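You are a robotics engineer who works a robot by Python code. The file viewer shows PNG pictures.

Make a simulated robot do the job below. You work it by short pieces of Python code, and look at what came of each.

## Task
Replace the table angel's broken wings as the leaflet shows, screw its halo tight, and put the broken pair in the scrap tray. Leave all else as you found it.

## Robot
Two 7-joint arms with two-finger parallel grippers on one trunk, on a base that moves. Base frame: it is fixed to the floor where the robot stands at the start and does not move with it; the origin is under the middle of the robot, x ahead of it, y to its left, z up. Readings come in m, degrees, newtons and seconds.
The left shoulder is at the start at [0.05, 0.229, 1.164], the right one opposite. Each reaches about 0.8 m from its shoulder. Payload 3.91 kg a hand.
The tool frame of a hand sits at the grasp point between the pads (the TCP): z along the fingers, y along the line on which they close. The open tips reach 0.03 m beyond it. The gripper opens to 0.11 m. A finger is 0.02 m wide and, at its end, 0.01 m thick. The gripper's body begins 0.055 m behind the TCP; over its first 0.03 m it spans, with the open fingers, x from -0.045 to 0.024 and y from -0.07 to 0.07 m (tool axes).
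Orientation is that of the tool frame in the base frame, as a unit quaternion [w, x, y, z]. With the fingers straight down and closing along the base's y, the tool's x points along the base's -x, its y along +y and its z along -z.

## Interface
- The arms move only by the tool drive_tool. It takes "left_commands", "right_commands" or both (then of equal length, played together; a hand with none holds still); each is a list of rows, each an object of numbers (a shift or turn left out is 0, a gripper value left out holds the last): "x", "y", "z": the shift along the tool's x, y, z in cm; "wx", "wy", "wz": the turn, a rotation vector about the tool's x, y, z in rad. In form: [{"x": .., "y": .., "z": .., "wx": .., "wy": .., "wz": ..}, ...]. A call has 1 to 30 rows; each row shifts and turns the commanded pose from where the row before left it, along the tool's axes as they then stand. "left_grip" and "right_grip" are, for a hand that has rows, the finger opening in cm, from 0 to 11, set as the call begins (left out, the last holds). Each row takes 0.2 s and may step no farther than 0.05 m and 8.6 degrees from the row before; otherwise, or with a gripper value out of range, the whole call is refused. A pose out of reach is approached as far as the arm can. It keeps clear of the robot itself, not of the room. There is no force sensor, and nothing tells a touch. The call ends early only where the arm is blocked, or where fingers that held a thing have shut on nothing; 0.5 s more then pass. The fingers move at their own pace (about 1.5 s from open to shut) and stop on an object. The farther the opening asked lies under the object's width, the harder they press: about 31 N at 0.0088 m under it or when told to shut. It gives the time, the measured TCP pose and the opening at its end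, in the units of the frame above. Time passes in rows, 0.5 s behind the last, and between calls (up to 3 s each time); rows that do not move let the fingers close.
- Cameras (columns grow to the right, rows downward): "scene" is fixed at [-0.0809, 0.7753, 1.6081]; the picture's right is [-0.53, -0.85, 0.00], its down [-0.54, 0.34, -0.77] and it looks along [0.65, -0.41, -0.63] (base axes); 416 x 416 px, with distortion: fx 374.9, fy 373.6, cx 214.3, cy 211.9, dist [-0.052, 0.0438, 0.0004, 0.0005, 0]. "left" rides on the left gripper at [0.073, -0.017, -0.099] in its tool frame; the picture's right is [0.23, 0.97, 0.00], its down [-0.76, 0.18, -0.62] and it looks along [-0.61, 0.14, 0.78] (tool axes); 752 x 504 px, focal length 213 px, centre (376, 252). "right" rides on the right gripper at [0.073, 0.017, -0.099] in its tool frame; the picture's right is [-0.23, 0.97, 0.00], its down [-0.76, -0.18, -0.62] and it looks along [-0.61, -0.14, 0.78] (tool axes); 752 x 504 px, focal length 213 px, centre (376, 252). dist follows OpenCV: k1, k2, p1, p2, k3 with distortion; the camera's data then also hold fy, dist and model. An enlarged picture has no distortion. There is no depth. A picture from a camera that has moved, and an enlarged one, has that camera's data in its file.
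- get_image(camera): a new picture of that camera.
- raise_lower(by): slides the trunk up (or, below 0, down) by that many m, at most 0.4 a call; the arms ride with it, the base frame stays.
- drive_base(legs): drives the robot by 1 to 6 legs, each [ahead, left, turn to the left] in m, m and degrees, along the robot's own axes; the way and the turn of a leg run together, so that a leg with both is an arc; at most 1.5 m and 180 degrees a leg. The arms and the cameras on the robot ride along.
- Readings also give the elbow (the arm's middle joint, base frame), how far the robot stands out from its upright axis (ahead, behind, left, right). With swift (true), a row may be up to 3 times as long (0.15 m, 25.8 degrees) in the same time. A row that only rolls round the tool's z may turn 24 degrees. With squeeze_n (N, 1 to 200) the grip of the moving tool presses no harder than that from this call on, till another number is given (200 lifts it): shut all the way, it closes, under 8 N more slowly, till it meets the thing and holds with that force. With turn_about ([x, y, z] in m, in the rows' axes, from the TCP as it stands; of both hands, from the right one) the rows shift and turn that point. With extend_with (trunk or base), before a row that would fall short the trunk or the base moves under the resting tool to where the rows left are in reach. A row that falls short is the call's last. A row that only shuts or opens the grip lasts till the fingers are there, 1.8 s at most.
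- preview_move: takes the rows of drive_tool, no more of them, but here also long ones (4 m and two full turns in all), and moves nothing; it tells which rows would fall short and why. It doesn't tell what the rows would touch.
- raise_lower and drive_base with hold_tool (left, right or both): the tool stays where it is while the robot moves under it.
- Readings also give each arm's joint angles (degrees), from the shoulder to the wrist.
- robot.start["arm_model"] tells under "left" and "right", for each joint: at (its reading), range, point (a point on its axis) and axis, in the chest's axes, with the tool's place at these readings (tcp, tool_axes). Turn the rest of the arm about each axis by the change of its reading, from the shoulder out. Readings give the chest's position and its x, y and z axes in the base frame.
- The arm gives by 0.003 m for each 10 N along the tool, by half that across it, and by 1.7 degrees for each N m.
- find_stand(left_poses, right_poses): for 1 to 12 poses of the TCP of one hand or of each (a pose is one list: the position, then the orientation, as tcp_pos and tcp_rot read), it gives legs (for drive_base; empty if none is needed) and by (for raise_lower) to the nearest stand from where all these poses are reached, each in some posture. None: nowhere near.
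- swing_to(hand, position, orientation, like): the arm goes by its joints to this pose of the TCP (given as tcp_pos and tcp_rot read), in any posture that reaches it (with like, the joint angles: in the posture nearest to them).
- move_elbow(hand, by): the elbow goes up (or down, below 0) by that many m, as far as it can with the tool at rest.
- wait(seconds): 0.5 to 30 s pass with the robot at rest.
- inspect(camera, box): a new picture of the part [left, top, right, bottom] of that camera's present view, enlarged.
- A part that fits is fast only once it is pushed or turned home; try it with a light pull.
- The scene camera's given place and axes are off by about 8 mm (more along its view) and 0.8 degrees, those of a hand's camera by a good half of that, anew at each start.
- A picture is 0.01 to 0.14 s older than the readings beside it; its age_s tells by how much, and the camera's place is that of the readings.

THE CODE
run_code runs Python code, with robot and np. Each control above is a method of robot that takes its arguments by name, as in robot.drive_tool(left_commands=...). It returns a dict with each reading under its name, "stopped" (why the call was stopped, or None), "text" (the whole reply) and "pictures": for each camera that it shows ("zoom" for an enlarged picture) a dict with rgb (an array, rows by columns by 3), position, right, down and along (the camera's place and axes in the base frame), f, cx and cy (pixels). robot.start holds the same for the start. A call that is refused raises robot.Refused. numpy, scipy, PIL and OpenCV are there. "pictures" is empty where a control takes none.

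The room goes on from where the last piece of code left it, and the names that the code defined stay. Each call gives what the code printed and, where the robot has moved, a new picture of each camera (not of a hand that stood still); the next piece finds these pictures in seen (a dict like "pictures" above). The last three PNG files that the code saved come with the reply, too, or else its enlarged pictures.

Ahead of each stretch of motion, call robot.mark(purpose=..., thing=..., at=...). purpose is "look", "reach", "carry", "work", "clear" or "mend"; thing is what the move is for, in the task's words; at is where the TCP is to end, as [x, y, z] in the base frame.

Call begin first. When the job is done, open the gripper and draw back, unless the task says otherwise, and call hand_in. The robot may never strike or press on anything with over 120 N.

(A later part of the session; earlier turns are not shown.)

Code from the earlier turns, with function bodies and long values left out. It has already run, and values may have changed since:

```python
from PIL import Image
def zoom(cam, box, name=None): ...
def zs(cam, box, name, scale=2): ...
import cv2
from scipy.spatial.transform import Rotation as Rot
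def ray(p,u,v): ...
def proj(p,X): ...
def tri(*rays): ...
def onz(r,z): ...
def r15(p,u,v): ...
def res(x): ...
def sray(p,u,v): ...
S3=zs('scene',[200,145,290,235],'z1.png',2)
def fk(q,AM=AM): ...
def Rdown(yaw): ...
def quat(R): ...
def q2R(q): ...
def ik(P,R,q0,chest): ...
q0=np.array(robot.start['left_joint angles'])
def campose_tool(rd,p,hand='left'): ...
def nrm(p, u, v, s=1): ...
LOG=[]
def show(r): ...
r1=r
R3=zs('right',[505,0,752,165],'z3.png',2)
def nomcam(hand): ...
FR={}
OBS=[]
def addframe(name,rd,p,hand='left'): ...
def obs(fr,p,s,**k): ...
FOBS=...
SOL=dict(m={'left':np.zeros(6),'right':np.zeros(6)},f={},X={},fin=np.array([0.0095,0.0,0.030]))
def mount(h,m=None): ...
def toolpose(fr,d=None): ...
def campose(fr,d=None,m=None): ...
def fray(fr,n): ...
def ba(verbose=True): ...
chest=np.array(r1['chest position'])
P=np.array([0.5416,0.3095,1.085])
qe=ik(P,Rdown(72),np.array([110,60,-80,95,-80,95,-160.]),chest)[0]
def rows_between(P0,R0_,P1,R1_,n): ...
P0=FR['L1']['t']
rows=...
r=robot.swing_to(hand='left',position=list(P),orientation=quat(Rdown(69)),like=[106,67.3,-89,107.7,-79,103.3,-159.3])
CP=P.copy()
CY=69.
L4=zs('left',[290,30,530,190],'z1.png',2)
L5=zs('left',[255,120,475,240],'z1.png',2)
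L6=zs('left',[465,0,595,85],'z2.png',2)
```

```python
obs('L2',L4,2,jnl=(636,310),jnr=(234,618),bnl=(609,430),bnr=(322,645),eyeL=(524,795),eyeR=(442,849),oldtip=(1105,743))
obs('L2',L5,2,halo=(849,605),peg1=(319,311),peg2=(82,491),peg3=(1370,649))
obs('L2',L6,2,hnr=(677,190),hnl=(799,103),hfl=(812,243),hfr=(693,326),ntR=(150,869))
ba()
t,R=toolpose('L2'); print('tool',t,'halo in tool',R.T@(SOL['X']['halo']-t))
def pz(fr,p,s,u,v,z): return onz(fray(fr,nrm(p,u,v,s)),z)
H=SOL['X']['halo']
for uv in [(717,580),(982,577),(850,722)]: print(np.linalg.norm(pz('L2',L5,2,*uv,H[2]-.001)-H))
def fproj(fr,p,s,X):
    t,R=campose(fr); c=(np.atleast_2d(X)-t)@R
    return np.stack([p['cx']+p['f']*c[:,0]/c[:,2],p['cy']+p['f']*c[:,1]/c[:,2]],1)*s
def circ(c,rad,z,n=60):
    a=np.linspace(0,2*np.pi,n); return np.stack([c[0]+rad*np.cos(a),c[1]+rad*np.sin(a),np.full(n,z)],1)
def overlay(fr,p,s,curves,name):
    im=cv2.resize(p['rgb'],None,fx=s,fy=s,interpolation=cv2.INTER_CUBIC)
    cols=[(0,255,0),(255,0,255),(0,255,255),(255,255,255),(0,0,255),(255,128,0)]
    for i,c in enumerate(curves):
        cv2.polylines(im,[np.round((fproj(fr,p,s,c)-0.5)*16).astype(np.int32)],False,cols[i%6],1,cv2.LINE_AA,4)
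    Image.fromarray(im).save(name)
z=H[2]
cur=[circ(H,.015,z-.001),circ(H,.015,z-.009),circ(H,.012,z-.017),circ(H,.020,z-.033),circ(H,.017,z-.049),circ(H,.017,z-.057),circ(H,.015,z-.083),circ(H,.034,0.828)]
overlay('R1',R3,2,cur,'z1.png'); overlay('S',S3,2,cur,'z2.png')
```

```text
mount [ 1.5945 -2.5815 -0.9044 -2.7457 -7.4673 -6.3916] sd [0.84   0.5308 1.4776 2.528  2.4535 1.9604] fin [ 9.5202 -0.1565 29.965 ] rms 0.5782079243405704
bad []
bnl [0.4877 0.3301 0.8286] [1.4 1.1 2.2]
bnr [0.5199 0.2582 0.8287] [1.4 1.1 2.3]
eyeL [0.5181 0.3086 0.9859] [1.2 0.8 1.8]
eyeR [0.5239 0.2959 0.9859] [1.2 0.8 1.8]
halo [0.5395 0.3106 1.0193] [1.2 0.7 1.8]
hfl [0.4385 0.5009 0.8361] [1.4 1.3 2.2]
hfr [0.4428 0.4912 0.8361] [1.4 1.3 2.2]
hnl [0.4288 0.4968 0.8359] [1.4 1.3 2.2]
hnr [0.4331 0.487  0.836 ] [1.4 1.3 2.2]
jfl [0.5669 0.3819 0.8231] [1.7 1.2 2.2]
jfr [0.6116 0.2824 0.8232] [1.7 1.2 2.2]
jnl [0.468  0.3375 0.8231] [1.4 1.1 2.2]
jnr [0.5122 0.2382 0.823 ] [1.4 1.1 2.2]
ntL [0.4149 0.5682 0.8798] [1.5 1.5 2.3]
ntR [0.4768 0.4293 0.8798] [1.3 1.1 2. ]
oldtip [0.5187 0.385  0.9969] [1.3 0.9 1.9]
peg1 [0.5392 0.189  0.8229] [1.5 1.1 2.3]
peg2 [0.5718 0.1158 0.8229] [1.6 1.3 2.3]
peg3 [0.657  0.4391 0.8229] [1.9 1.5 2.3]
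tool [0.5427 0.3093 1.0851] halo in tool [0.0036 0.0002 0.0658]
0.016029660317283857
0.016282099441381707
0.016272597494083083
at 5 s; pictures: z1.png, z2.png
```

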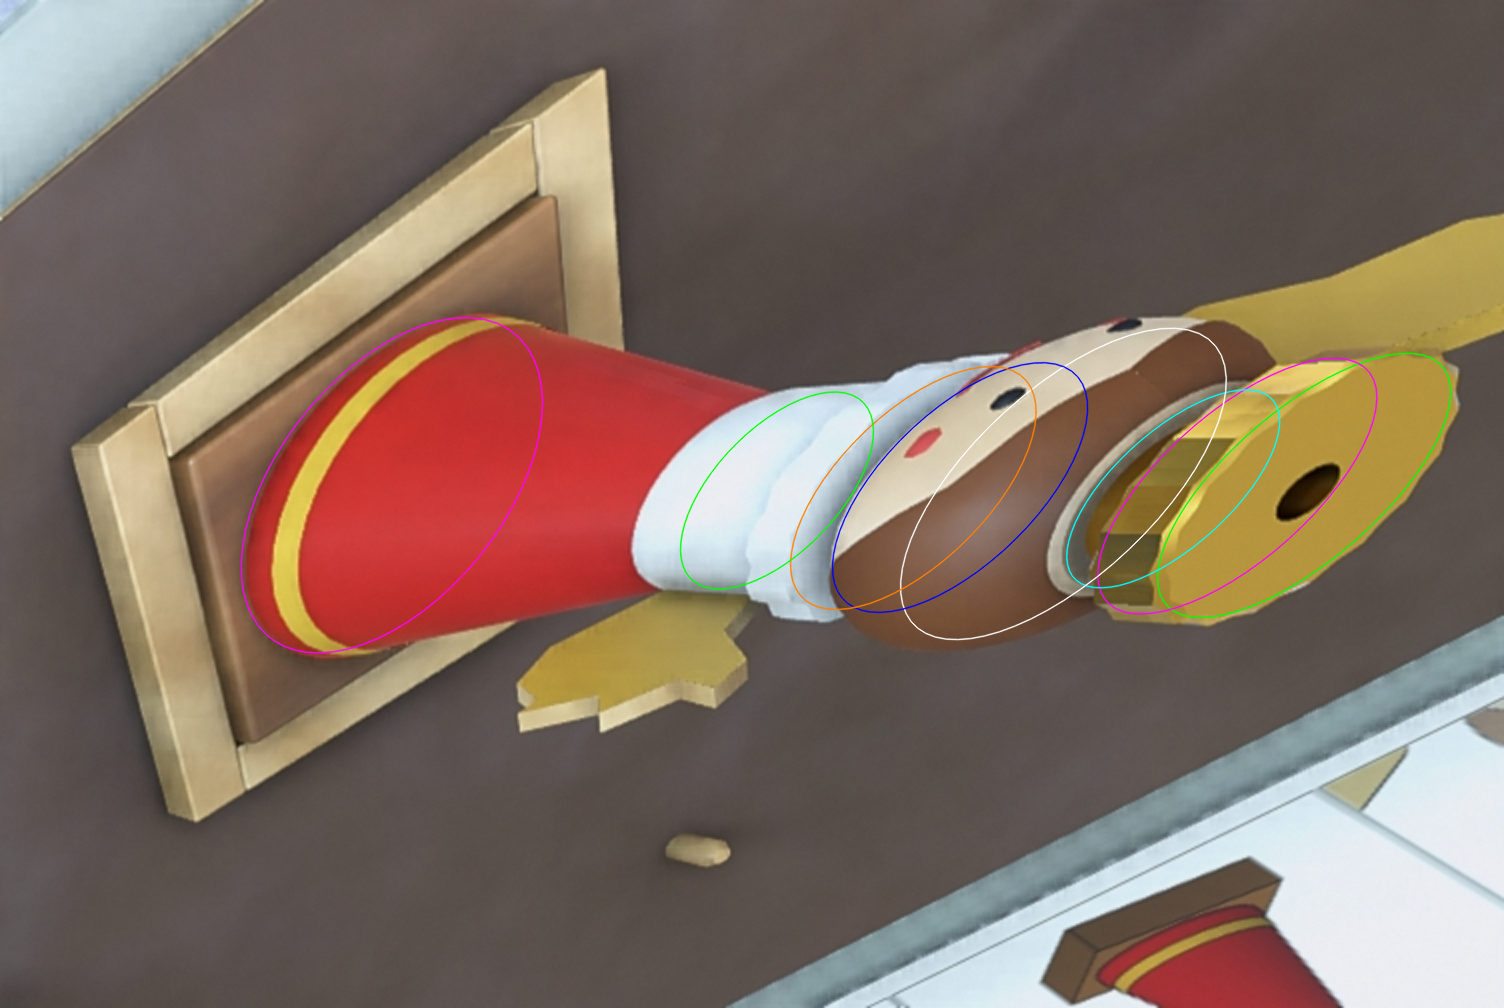

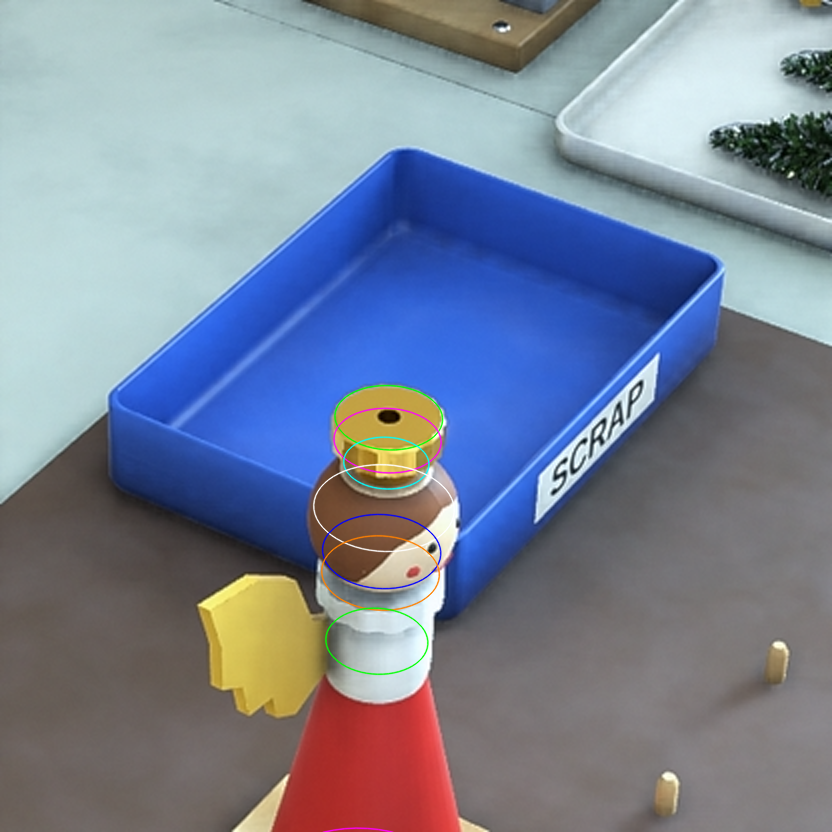

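```python
def play(poses,grip=None,sq=None,quiet=False):
    """poses: list of (pos,yaw) commanded, absolute"""
    global CP,CY,r
    rows=[];p,y=CP.copy(),CY
    for p1,y1 in poses:
        d=Rdown(y).T@(np.array(p1)-p)*100
        rows.append(dict(x=float(d[0]),y=float(d[1]),z=float(d[2]),wz=float(-np.radians(y1-y))));p,y=np.array(p1,float),y1
    k=dict(left_commands=rows)
    if grip is not None:k['left_grip']=grip
    if sq is not None:k['squeeze_n']=sq
    r=robot.drive_tool(**k); CP,CY=p,y
    R=q2R(r['left_tcp_rot']); yaw=np.degrees(np.arctan2(R[1,1],R[0,1]))
    LOG.append((CP.copy(),CY,{a:b for a,b in r.items() if a!='pictures'}))
    if not quiet:
        print('stop',r['stopped'],'t',r['clock'],'cmd',CP,round(CY,1),'err mm',np.round((r['left_tcp_pos']-CP)*1000,1),'dyaw',round((yaw-CY+180)%360-180,2),'z',R[:2,2],'gap',r['left_finger_gap'],'\n   q',r['left_joint angles'],'chest',r['chest position'],'fk err',np.round((fk(r['left_joint angles'])[0]+[0.129,-0.019,1.1638]-CP)*1000,1))
    if r['stopped']: print(r['text'])
    return r
def line(p1,y1=None,n=4,p0=None,y0=None,ease=True):
    p0=CP if p0 is None else np.array(p0); y0=CY if y0 is None else y0; y1=y0 if y1 is None else y1
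    s=np.arange(1,n+1)/n
    if ease: s=0.5*s+0.5*(s*s*(3-2*s))
    return [(p0+(np.array(p1)-p0)*a,y0+(y1-y0)*a) for a in s]
def hold(n=1): return [(CP.copy(),CY)]*n
def tray_(p,s,u,v):  # ray in tool frame
    a,B=mount('left'); d=B@nrm(p,u,v,s); return a,d/np.linalg.norm(d)
tgt=CP+Rdown(CY)@np.array([0.0034,0.0001,0.0488])
play(line(tgt,n=5),grip=4.6)
L7=zs('left',[270,110,500,290],'z1.png',2); addframe('L3',r,L7)
```

```text
stop None t 6.7 cmd [0.5385 0.3108 1.0362] 69.0 err mm [-1.1 -0.3  0.9] dyaw 0.15 z [ 0.0016 -0.0023] gap 0.0456 
   q [97.8, 69.9, -87.4, 111.0, -83.8, 98.1, -159.3] chest [0.1291, -0.0189, 1.1637] fk err [-0.2  0.8  0.8]
at 7 s; pictures: scene, left, z1.png
```

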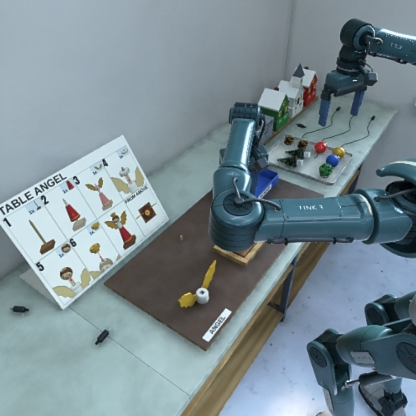

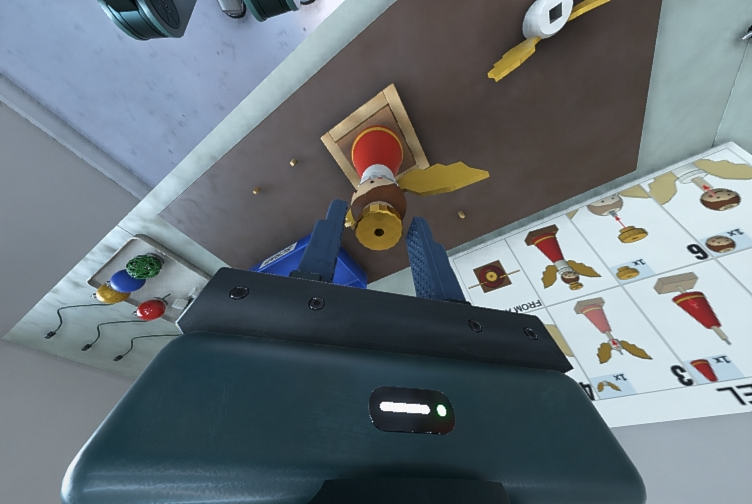

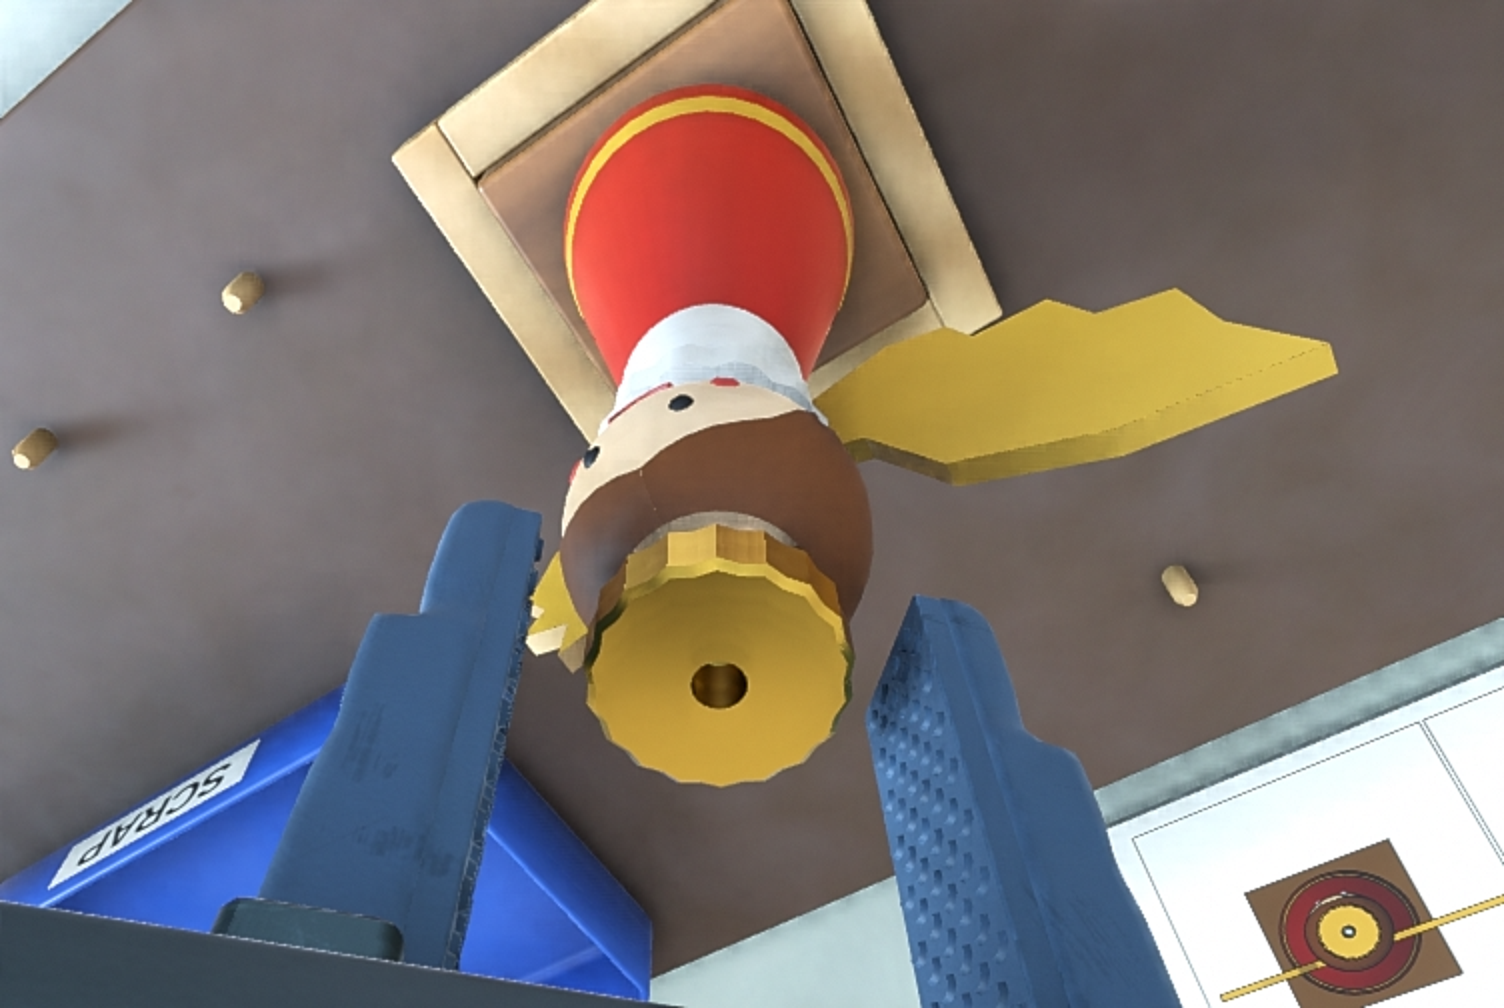

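```python
obs('L3',L7,2,jnr=(391,157),jfl=(1003,314),bnr=(480,183),eyeL=(681,402),eyeR=(591,456),oldtip=(1334,358),halo=(719,685),peg1=(232,302),peg2=(21,460),peg3=(1189,596))
FOBS+=[(nrm(L7,541,513,2),1,-1,0.0456),(nrm(L7,916,595,2),1,1,0.0456),(nrm(L7,866,718,2),-1,1,0.0456)]
ba(False)
t,R=toolpose('L3'); print('tool',t,'halo',SOL['X']['halo'],'halo in tool',R.T@(SOL['X']['halo']-t))
for n,sx,sy,g in FOBS:
    a,B=mount('left'); print(onz((a,B@n),0.030)*1000)
```

```text
mount [ 2.784  -3.2529 -2.9341 -4.3316 -6.9046 -7.7752] sd [0.4949 0.3922 0.9658 2.2179 2.171  1.765 ] fin [ 9.69    0.809  30.0744] rms 0.574270738612098
bad []
tool [0.5385 0.3106 1.036 ] halo [0.5376 0.311  1.0217] halo in tool [0.0009 0.0001 0.0143]
[  9.6594 -55.7551  30.    ]
[ -9.3642 -55.693   30.    ]
[ 9.8953 55.7459 30.    ]
[-9.7775 55.7093 30.    ]
[  9.7116 -23.7485  30.    ]
[ 9.6344 23.6971 30.    ]
[-9.7974 23.601  30.    ]
at 7 s; pictures: none, as the robot has not moved
```

```python
robot.mark(purpose='work',thing='halo',at=list(CP))
tgt=CP+Rdown(CY)@np.array([0.0007,0.0001,-0.0015])
play([(tgt,CY)]*3,grip=0)
G0=zoom('left',[270,110,500,290])
play(line(CP+[0,0,0.0008],CY+160,n=9,ease=False))
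L8=zs('left',[260,70,520,280],'z1.png',2); addframe('L4',r,L8)
Image.fromarray(G0['rgb']).save('z2.png')
```

```text
stop None t 7.8 cmd [0.5378 0.3112 1.0377] 69.0 err mm [ 0.2 -0.4 -0.3] dyaw 0.15 z [ 0.0016 -0.0023] gap 0.0305 
   q [97.8, 69.9, -87.3, 110.9, -83.6, 98.3, -159.3] chest [0.1292, -0.0188, 1.1637] fk err [-0.   0.6 -0.1]
stop None t 10.0 cmd [0.5378 0.3112 1.0385] 229.0 err mm [ 0.9 -0.2 -1.3] dyaw -0.11 z [-0.0005  0.0044] gap 0.0305 
   q [100.2, 69.7, -89.5, 110.8, -83.2, 98.3, 0.7] chest [0.1284, -0.018, 1.1613] fk err [0.4 1.3 2.6]
at 10 s; pictures: scene, left, z1.png, z2.png
```

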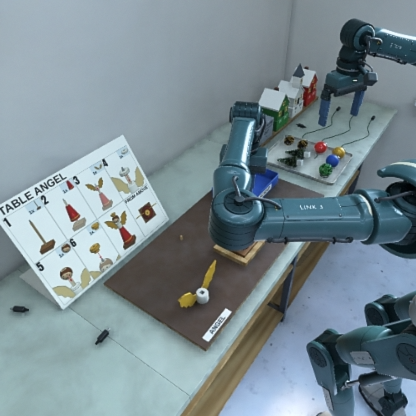

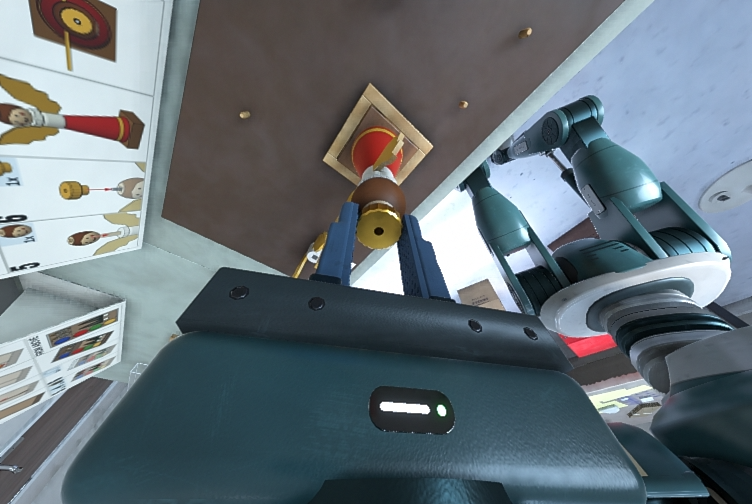

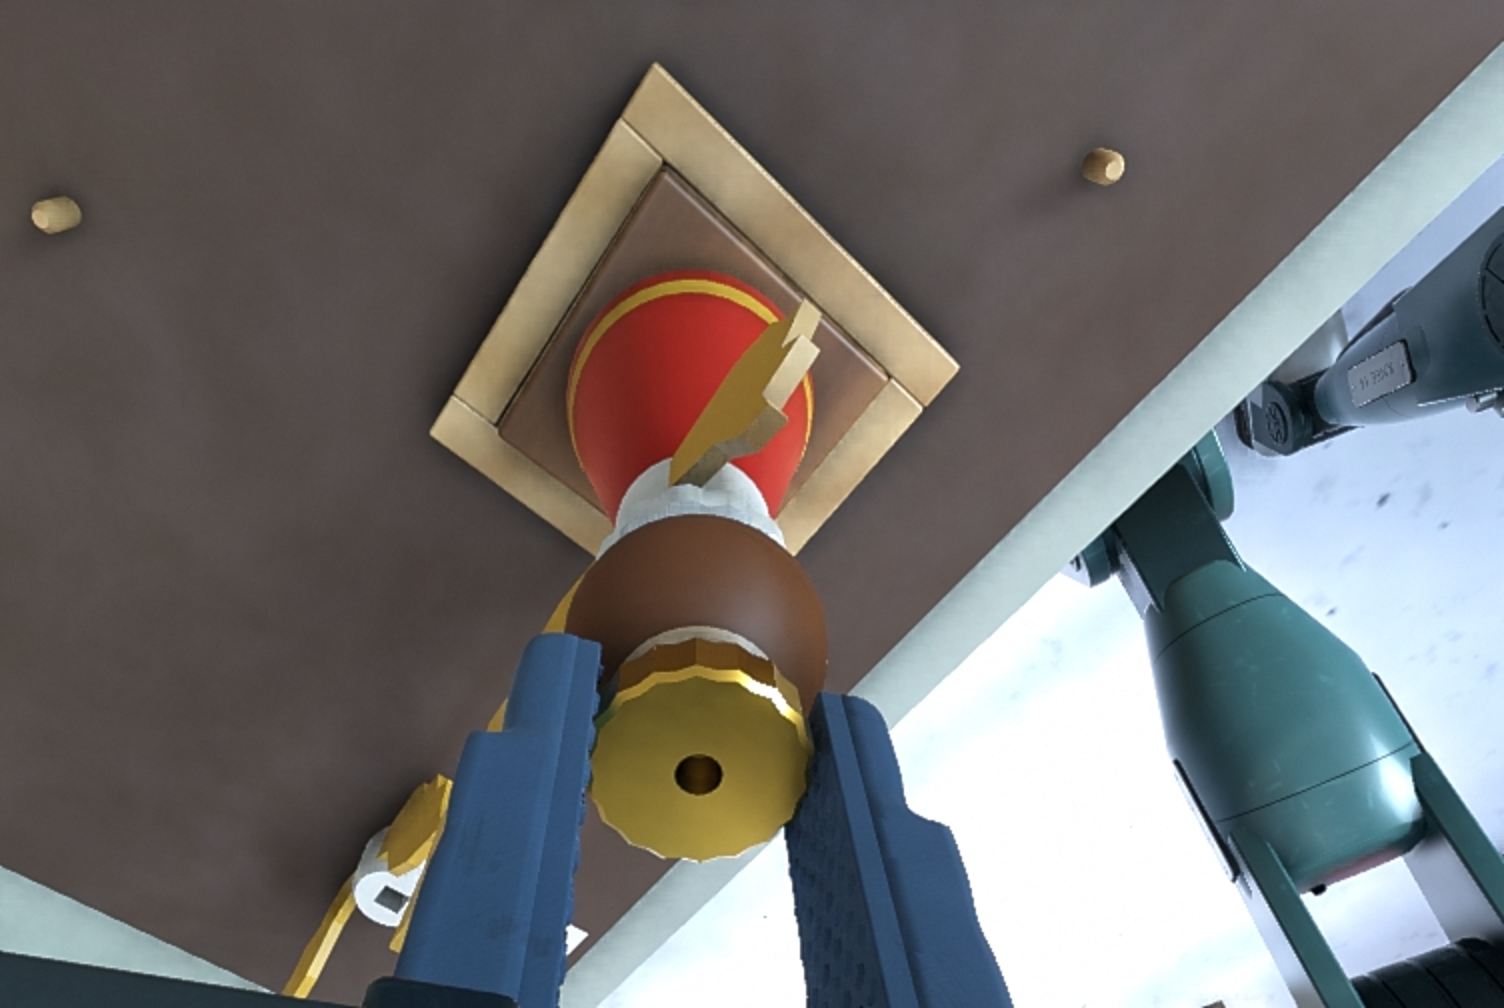

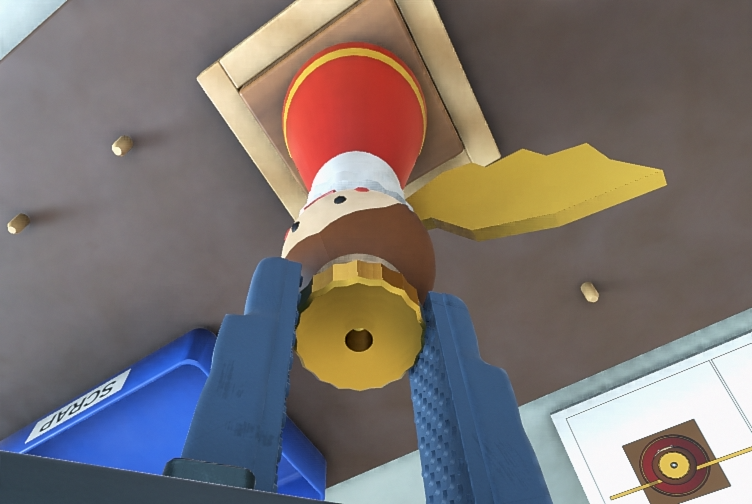

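```python
obs('L4',L8,2,jfr=(656,63),jnr=(960,368),jfl=(429,433),peg1=(1114,171),peg3=(41,218))
FOBS+=[(nrm(L8,602,644,2),1,-1,0.0305),(nrm(L8,820,692,2),1,1,0.0305)]
ba(True)
def on_axis(ry,c):
    o,d=ry; s=((c[:2]-o[:2])@d[:2])/(d[:2]@d[:2]); X=o+s*d; return X
H=SOL['X']['halo']
print('halo now',on_axis(fray('L4',nrm(L8,698,775,2)),H)-H)
print(nrm(L8,698,775,2),nrm(G0,358.5,340,1))
print('in tool',onz(tray_(L8,2,698,775),0.016))
for f in ['L2','L3','L4']: print(f,toolpose(f)[0],toolpose(f)[1][:,2])
J=np.array([SOL['X'][k] for k in ['jnl','jnr','jfr','jfl']]); print('jig centre',J.mean(0),np.degrees(np.arctan2(*(J[2]+J[3]-J[0]-J[1])[[1,0]])))
```

```text
mount [ 2.8112 -3.5403 -3.1016 -5.6252 -6.3329 -8.4214] sd [0.4225 0.2842 0.8322 1.5316 1.7406 1.7014] fin [ 9.6857  0.8717 30.0764] rms 0.574262792155023
bad []
bnl [0.4854 0.3312 0.8317] [0.6 0.6 1.4]
bnr [0.5175 0.2595 0.8316] [0.6 0.6 1.5]
eyeL [0.516  0.3093 0.9886] [0.6 0.5 1.2]
eyeR [0.5217 0.2966 0.9886] [0.6 0.5 1.2]
halo [0.5373 0.3112 1.022 ] [0.6 0.5 1.1]
hfl [0.436  0.5017 0.8395] [0.7 0.8 1.4]
hfr [0.4404 0.492  0.8395] [0.7 0.8 1.4]
hnl [0.4264 0.4975 0.8393] [0.7 0.8 1.4]
hnr [0.4307 0.4878 0.8394] [0.6 0.8 1.4]
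jfl [0.5646 0.383  0.8261] [0.7 0.7 1.4]
jfr [0.6089 0.2837 0.8263] [0.7 0.6 1.4]
jnl [0.4658 0.3385 0.8262] [0.6 0.6 1.4]
jnr [0.51   0.2395 0.8261] [0.6 0.6 1.4]
ntL [0.4124 0.5688 0.8833] [0.8 1.  1.6]
ntR [0.4745 0.4301 0.883 ] [0.6 0.6 1.3]
oldtip [0.5164 0.3855 0.9997] [0.6 0.6 1.2]
peg1 [0.5368 0.1905 0.8261] [0.6 0.6 1.5]
peg2 [0.5694 0.1175 0.8261] [0.8 0.8 1.5]
peg3 [0.6544 0.4404 0.826 ] [0.9 0.8 1.5]
halo now [-0.0001 -0.0001 -0.0029]
[ 0.0129 -0.0966  1.    ] [ 0.0129 -0.0967  1.    ]
in tool [0.0004 0.     0.016 ]
L2 [0.5422 0.3097 1.0853] [-0.0006 -0.0027 -1.    ]
L3 [0.5383 0.3109 1.036 ] [-0.     -0.0026 -1.    ]
L4 [0.5384 0.3106 1.0376] [-0.0014  0.0036 -1.    ]
jig centre [0.5373 0.3112 0.8262] 24.15606482543569
at 10 s; pictures: none, as the robot has not moved
```

```python
AX=np.array([0.5373,0.3112])
play(line([0.5371,0.3114,CP[2]+0.0015],CY+166,n=9,ease=False))
L9=zs('left',[260,70,520,280],'z1.png',2); addframe('L5',r,L9)
```

```text
stop None t 12.3 cmd [0.5371 0.3114 1.04  ] 395.0 err mm [-0.8  0.1  0.9] dyaw 0.08 z [-0.0009  0.0027] gap 0.0305 
   q [102.1, 69.7, -91.8, 110.9, -82.6, 97.6, 166.6] chest [0.1287, -0.0194, 1.1636] fk err [0.3 0.3 0.8]
at 12 s; pictures: scene, left, z1.png
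```

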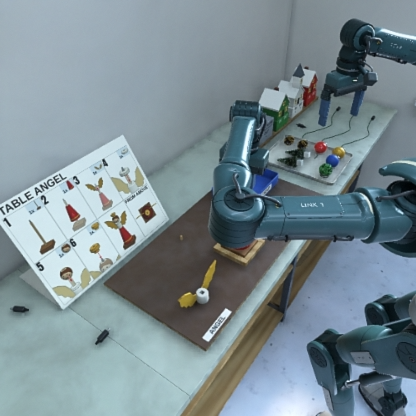

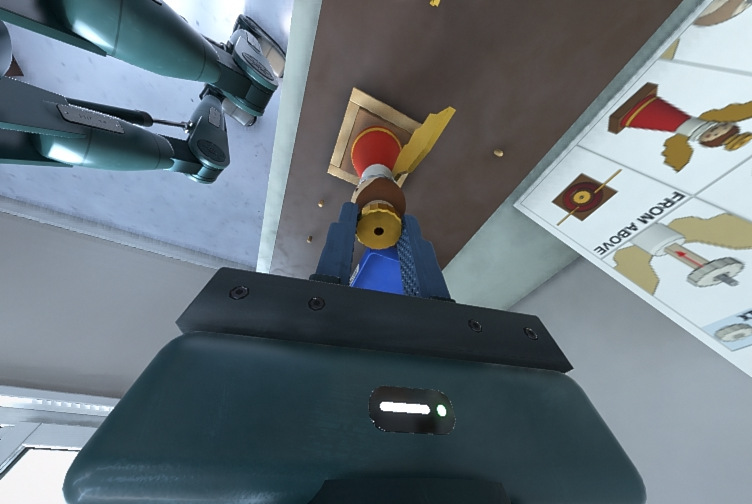

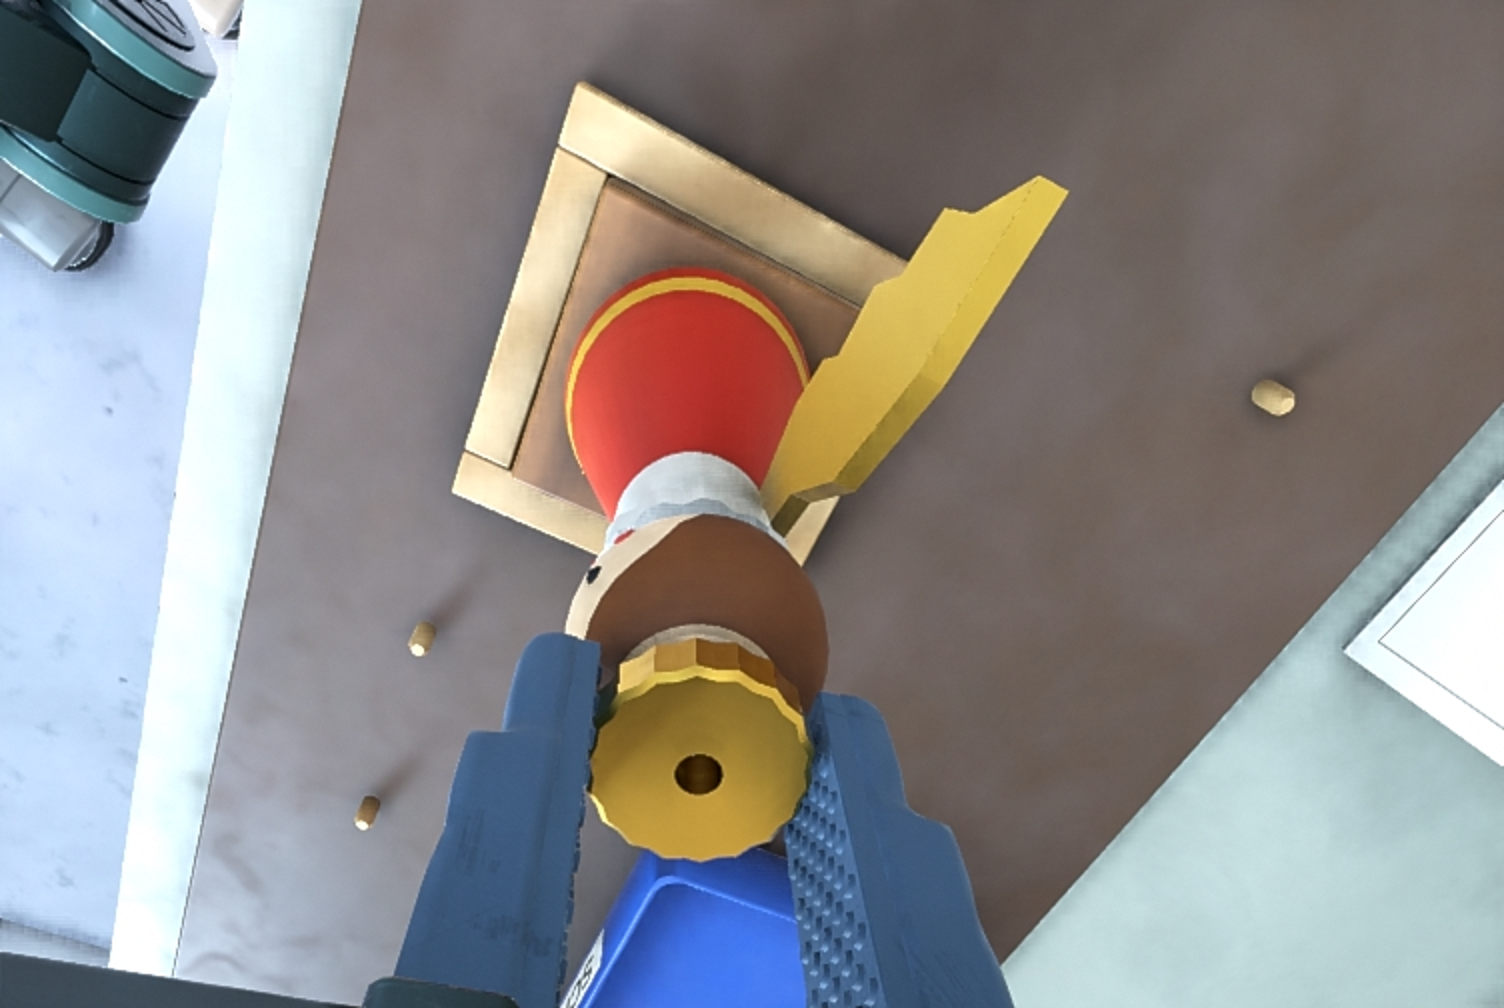

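```python
obs('L5',L9,2,jnl=(581,80),jnr=(452,492),peg1=(418,649),peg2=(363,823),peg3=(1286,405))
ba(False)
def riseof(fr,p,s,name,uv):
    X=SOL['X'][name]; Y=on_axis(fray(fr,nrm(p,*uv,s)),X); print(name,np.round((Y-X)*1000,2),'pred px',fproj(fr,p,s,X),uv)
riseof('L5',L9,2,'eyeL',(593,574)); riseof('L5',L9,2,'bnl',(609,181)); riseof('L5',L9,2,'oldtip',(1054,184)); riseof('L5',L9,2,'halo',(698,775))
print(toolpose('L5'))
```

```text
mount [ 2.7291 -3.6072 -3.0335 -6.1296 -6.1041 -8.5479] sd [0.4157 0.28   0.8277 1.4875 1.684  1.6893] fin [ 9.6785  0.8509 30.0698] rms 0.5736990913750654
bad []
eyeL [-0.29 -0.21  2.24] pred px [[596.1937 568.7549]] (593, 574)
bnl [-0.69 -0.16  4.91] pred px [[612.403  181.0466]] (609, 181)
oldtip [-0.32  0.49 -2.63] pred px [[1058.019   192.0369]] (1054, 184)
halo [-0.04 -0.05  2.6 ] pred px [[698.1771 764.7116]] (698, 775)
(array([0.5375, 0.3107, 1.0403]), array([[-0.5741,  0.8188, -0.0027],
       [ 0.8188,  0.5741,  0.0022],
       [ 0.0033, -0.001 , -1.    ]]))
at 12 s; pictures: none, as the robot has not moved
```

```python
play(hold(2)+line([0.5373,0.3112,1.0389],CY-326,n=14,ease=False),grip=4.4)
L10=zs('left',[270,110,500,290],'z1.png',2); addframe('L6',r,L10)
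```

```text
stop None t 16.7 cmd [0.5373 0.3112 1.0389] 69.0 err mm [-0.6  0.2  1.6] dyaw -0.2 z [-0.0004 -0.002 ] gap 0.0444 
   q [94.7, 69.9, -83.7, 111.2, -84.5, 99.4, -159.4] chest [0.129, -0.0192, 1.1677] fk err [-0.3  0.6 -1.9]
at 17 s; pictures: scene, left, z1.png
```

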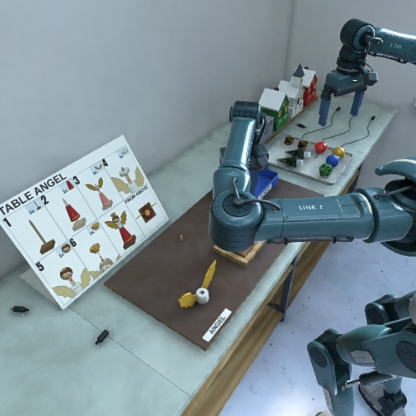

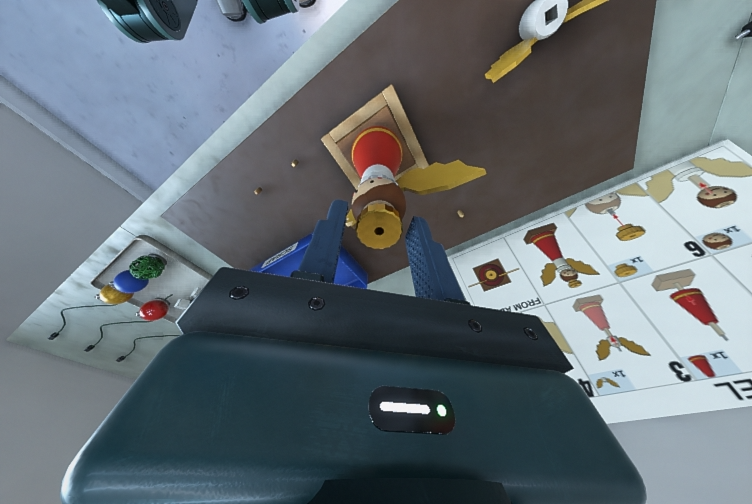

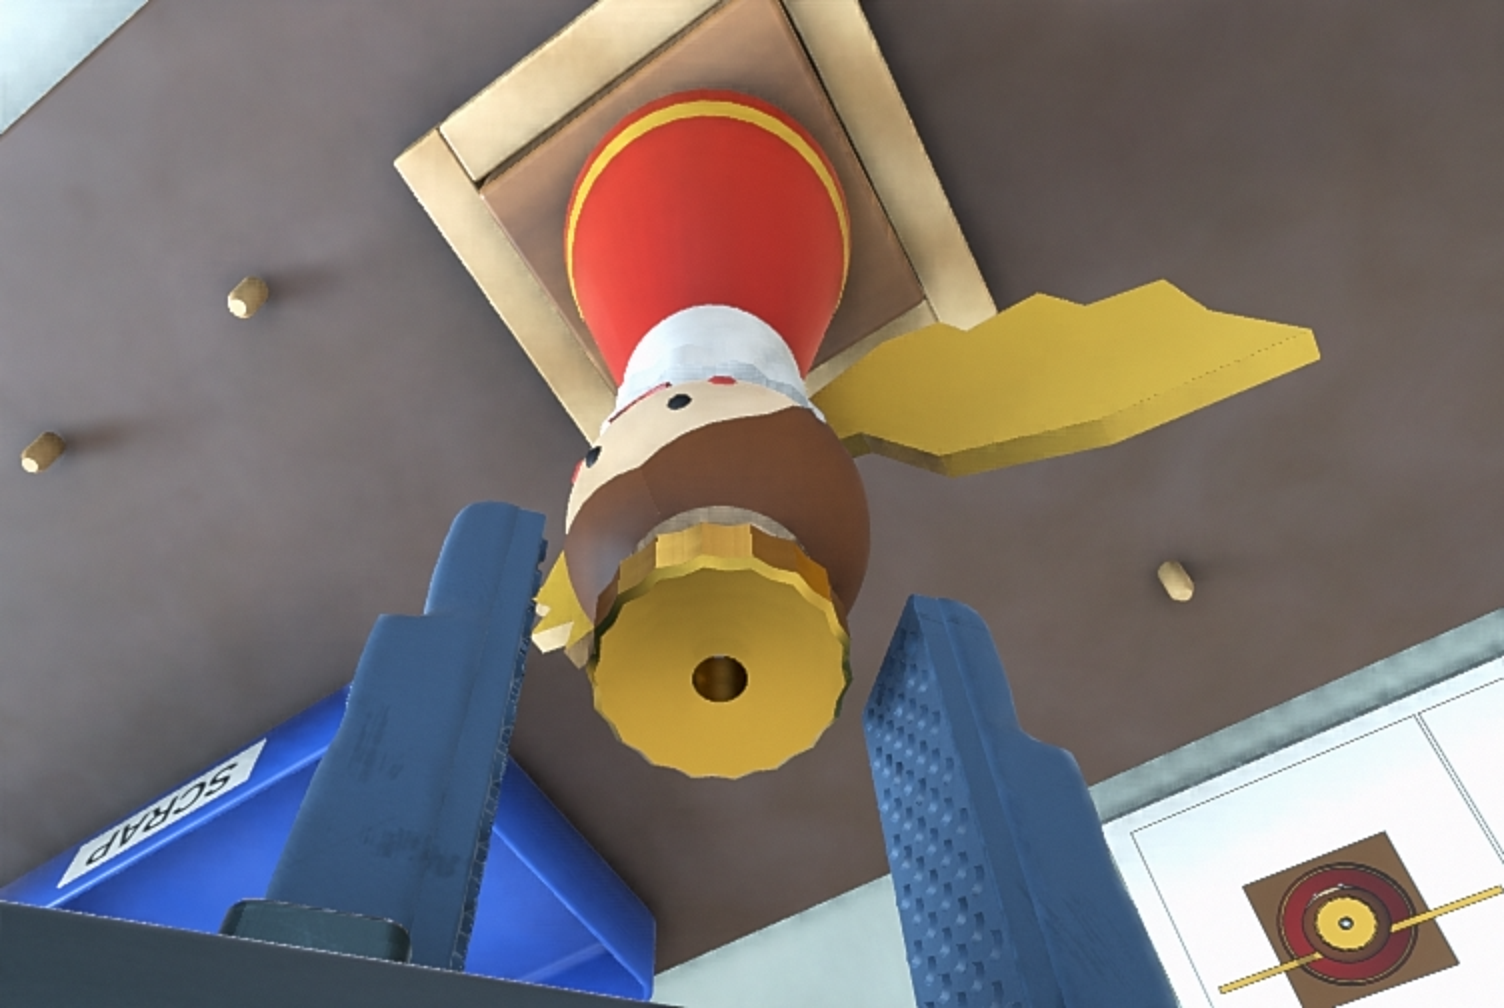

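```python
obs('L6',L10,2,jnr=(393,163),peg1=(238,308),peg2=(30,464),peg3=(1185,591))
ba(False)
riseof('L6',L10,2,'eyeL',(679,401)); riseof('L6',L10,2,'eyeR',(593,456)); riseof('L6',L10,2,'halo',(720,678))
print(toolpose('L6'))
```

```text
mount [ 2.7488 -3.6108 -3.0412 -6.1855 -6.1671 -8.4683] sd [0.4141 0.2795 0.8257 1.4786 1.6796 1.6829] fin [ 9.6812  0.855  30.0712] rms 0.5701998818595461
bad []
eyeL [ 0.03  0.16 -0.13] pred px [[677.7828 401.3182]] (679, 401)
eyeR [0.1  0.29 0.01] pred px [[590.7506 455.5125]] (593, 456)
halo [0.05 0.45 0.38] pred px [[716.1687 676.3497]] (720, 678)
(array([0.5368, 0.3113, 1.04  ]), array([[-0.9321,  0.3623, -0.0012],
       [ 0.3623,  0.9321, -0.0013],
       [ 0.0006, -0.0016, -1.    ]]))
at 17 s; pictures: none, as the robot has not moved
```

```python
HB=[315,160,445,250]
play([(np.array([0.5375,0.3113,1.0382]),CY)]*2,grip=0)
A=zoom('left',HB)
play(line([0.5372,0.3114,CP[2]+0.002],CY+326,n=15,ease=False))
B=zoom('left',HB)
Image.fromarray(np.hstack([A['rgb'][:,150:600],B['rgb'][:,150:600]])).resize((1800,1008),Image.BICUBIC).save('z2.png')
L11=zs('left',[260,70,520,280],'z1.png',2); addframe('L7',r,L11)
```

```text
stop None t 17.7 cmd [0.5375 0.3113 1.0382] 69.0 err mm [ 0.2 -0.2  0.4] dyaw -0.2 z [-0.0004 -0.002 ] gap 0.0303 
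   q [94.5, 69.9, -83.8, 111.2, -84.6, 99.2, -159.4] chest [0.1291, -0.0192, 1.1677] fk err [-0.4  0.4 -3. ]
stop None t 21.2 cmd [0.5372 0.3114 1.0402] 395.0 err mm [ 0.1 -1.3 -0.8] dyaw -0.03 z [-0.0027 -0.0008] gap 0.0303 
   q [101.0, 69.9, -90.9, 111.0, -82.9, 97.5, 166.5] chest [0.1292, -0.0195, 1.1649] fk err [ 0.   0.5 -1.7]
at 21 s; pictures: scene, left, z2.png, z1.png
```

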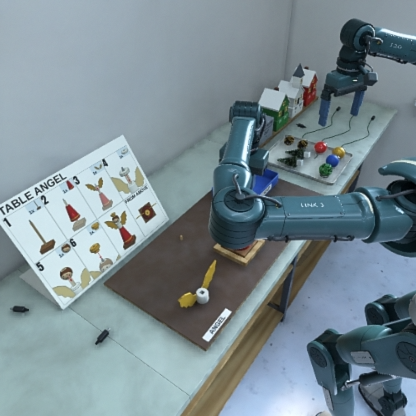

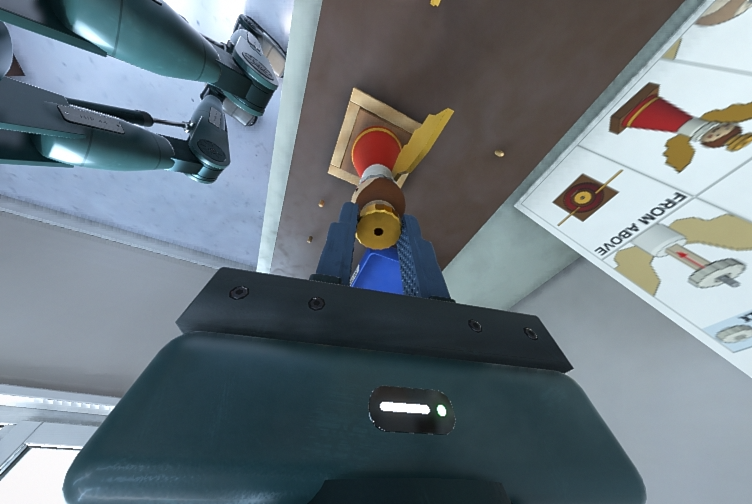

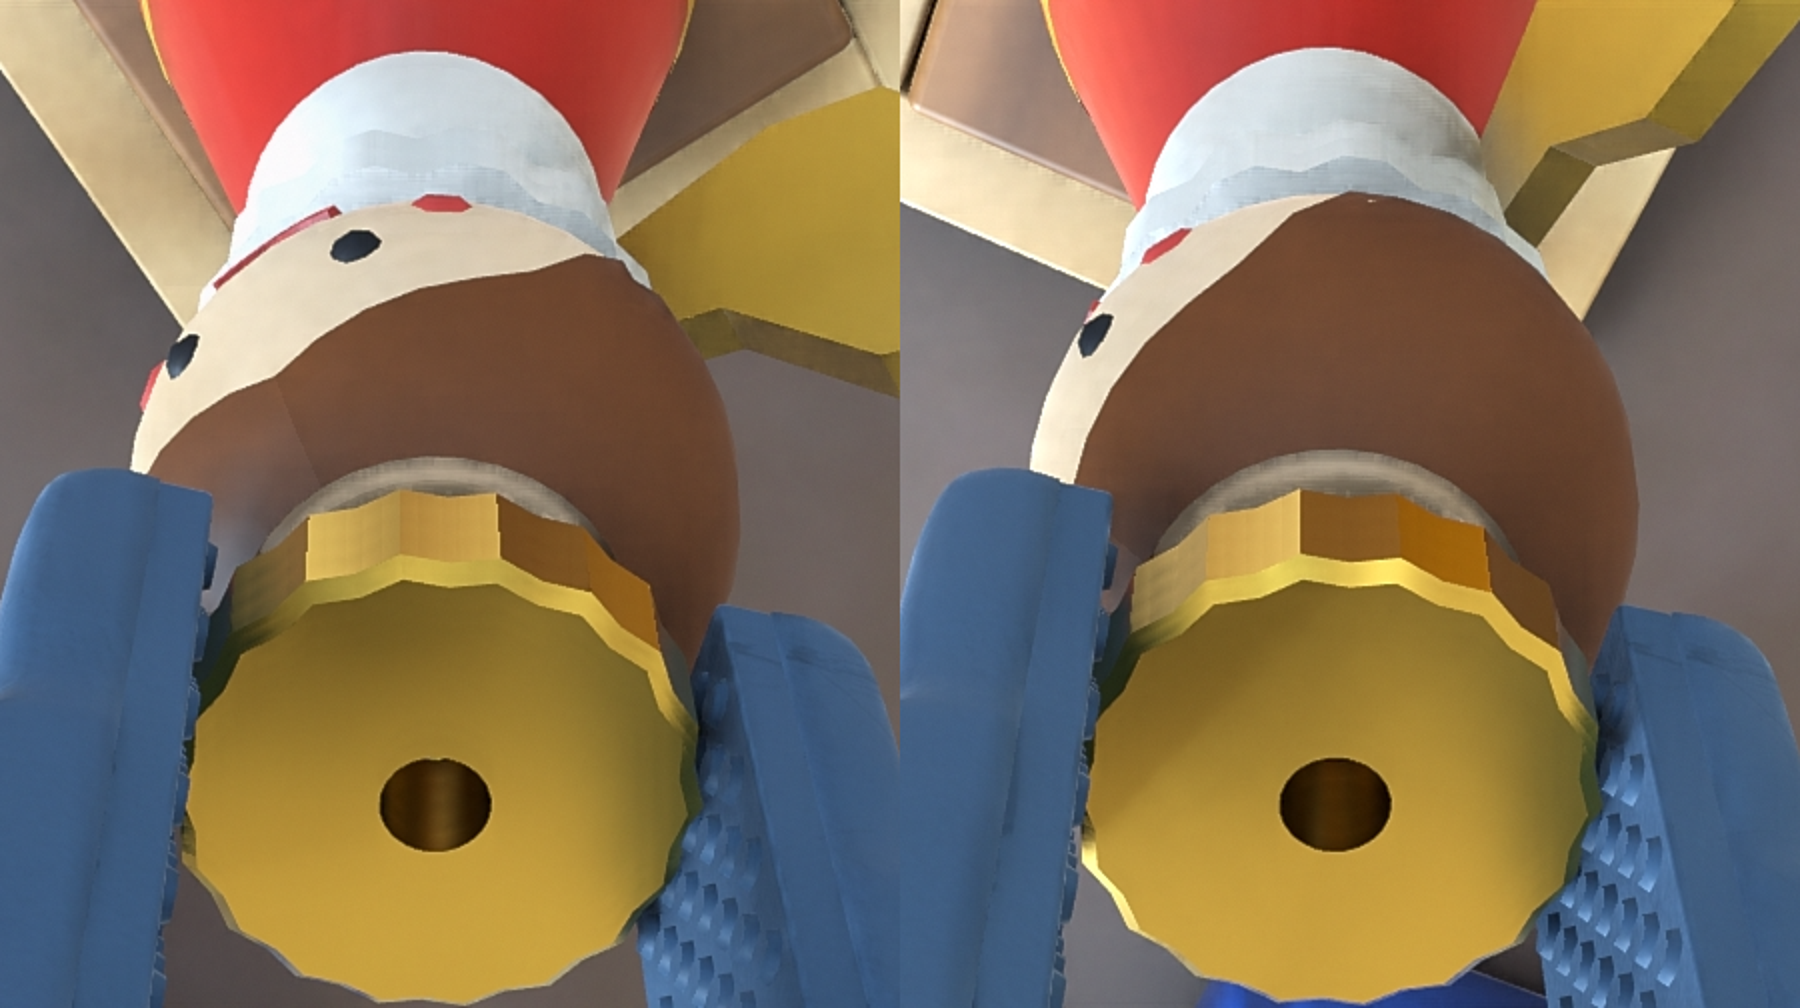

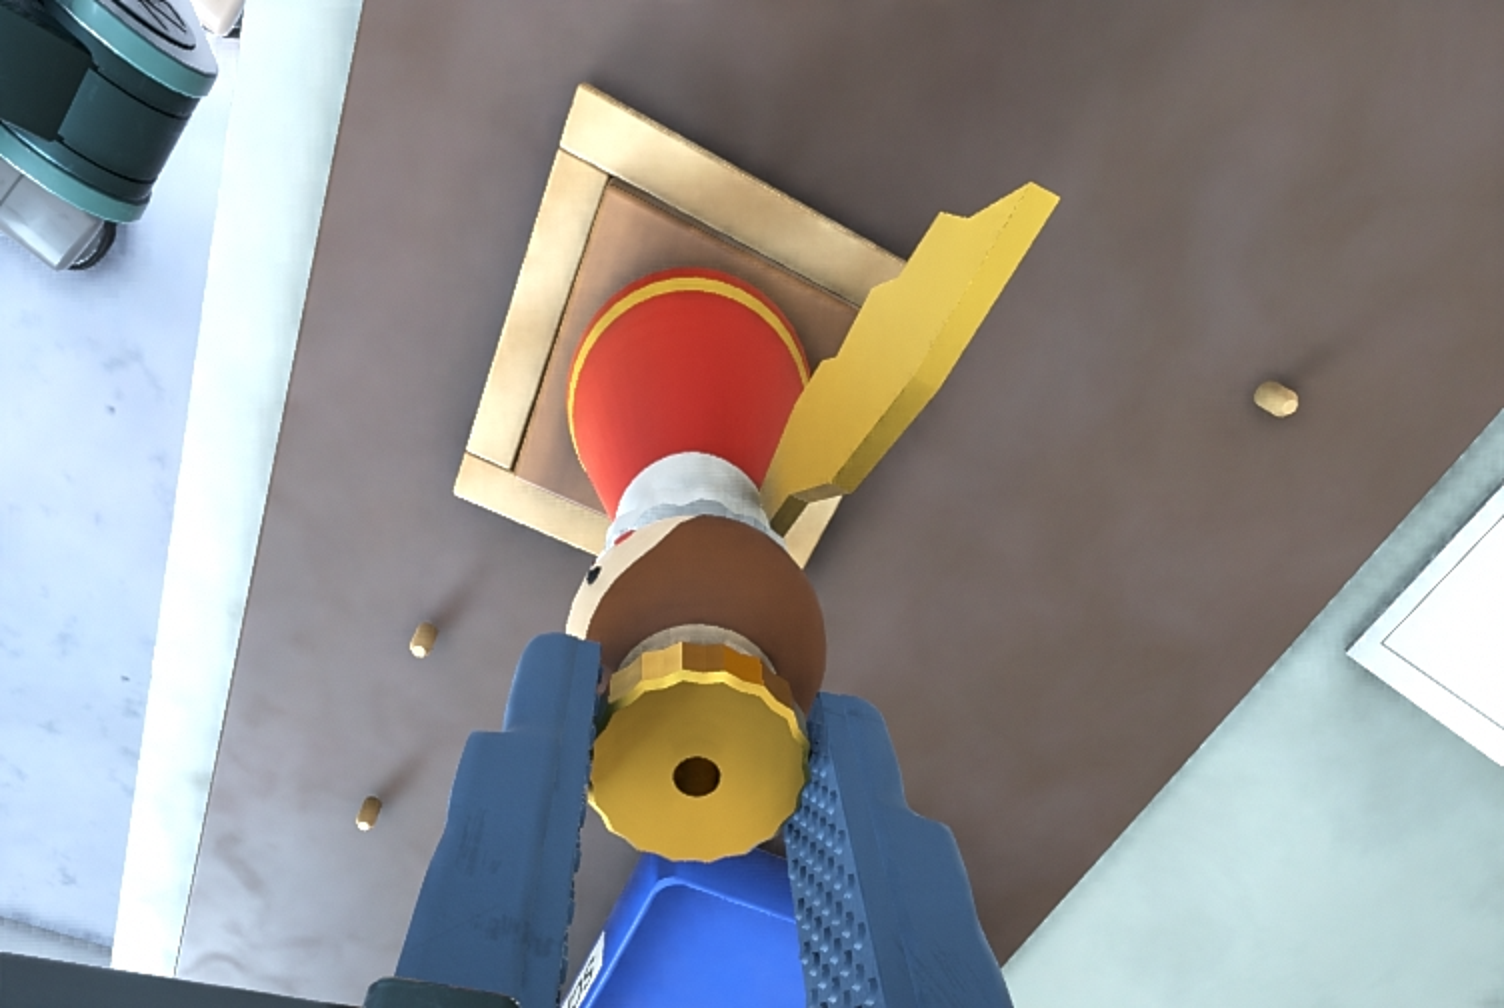

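```python
def ringrow(p):
    g=p['rgb'][150:260,360:376].astype(float).mean(1)[:,2]; d=np.diff(g); d[95:]=0
    d[:30]=0
    i=np.argmax(d); w=np.clip(d[i-2:i+3],0,None); return 150+i+1+(w@np.arange(-2,3))/w.sum()
print(ringrow(A),ringrow(B))
def stroke(z):
    global A,B
    play(hold(2)+line([0.5374,0.3113,z],CY-326,n=14,ease=False),grip=4.4)
    play(hold(1),grip=0)
    A=zoom('left',HB)
    play(line([0.5372,0.3114,CP[2]+0.0025],CY+326,n=14,ease=False))
    B=zoom('left',HB)
    print('ring',ringrow(A),ringrow(B),'mm',(ringrow(A)-ringrow(B))/3.75)
    Image.fromarray(np.hstack([A['rgb'][:,150:600],B['rgb'][:,150:600]])).save('z2.png')
stroke(1.0391)
```

```text
228.7023498694517 225.16224489795917
stop None t 25.1 cmd [0.5374 0.3113 1.0391] 69.0 err mm [ 0.4 -0.5 -0.7] dyaw -0.32 z [ 0.0012 -0.0043] gap 0.0445 
   q [94.7, 70.0, -84.0, 111.2, -84.6, 98.9, -159.5] chest [0.128, -0.02, 1.1663] fk err [ 0.2  0.5 -3.7]
stop None t 25.8 cmd [0.5374 0.3113 1.0391] 69.0 err mm [ 0.1 -0.1 -0.7] dyaw -0.2 z [ 0.0012 -0.0043] gap 0.0308 
   q [94.7, 70.1, -84.0, 111.2, -84.6, 98.9, -159.5] chest [0.1279, -0.0199, 1.1663] fk err [ 0.1  1.1 -3.7]
stop None t 29.1 cmd [0.5372 0.3114 1.0416] 395.0 err mm [-0.3  0.2 -1. ] dyaw -0.03 z [-0.0001 -0.0045] gap 0.0308 
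   q [101.4, 70.0, -91.3, 111.0, -82.8, 97.3, 166.4] chest [0.1277, -0.0194, 1.1642] fk err [ 0.1  0.9 -2.7]
ring 224.97687861271677 221.40577507598783 mm 0.952294276461051
at 29 s; pictures: scene, z2.png
```

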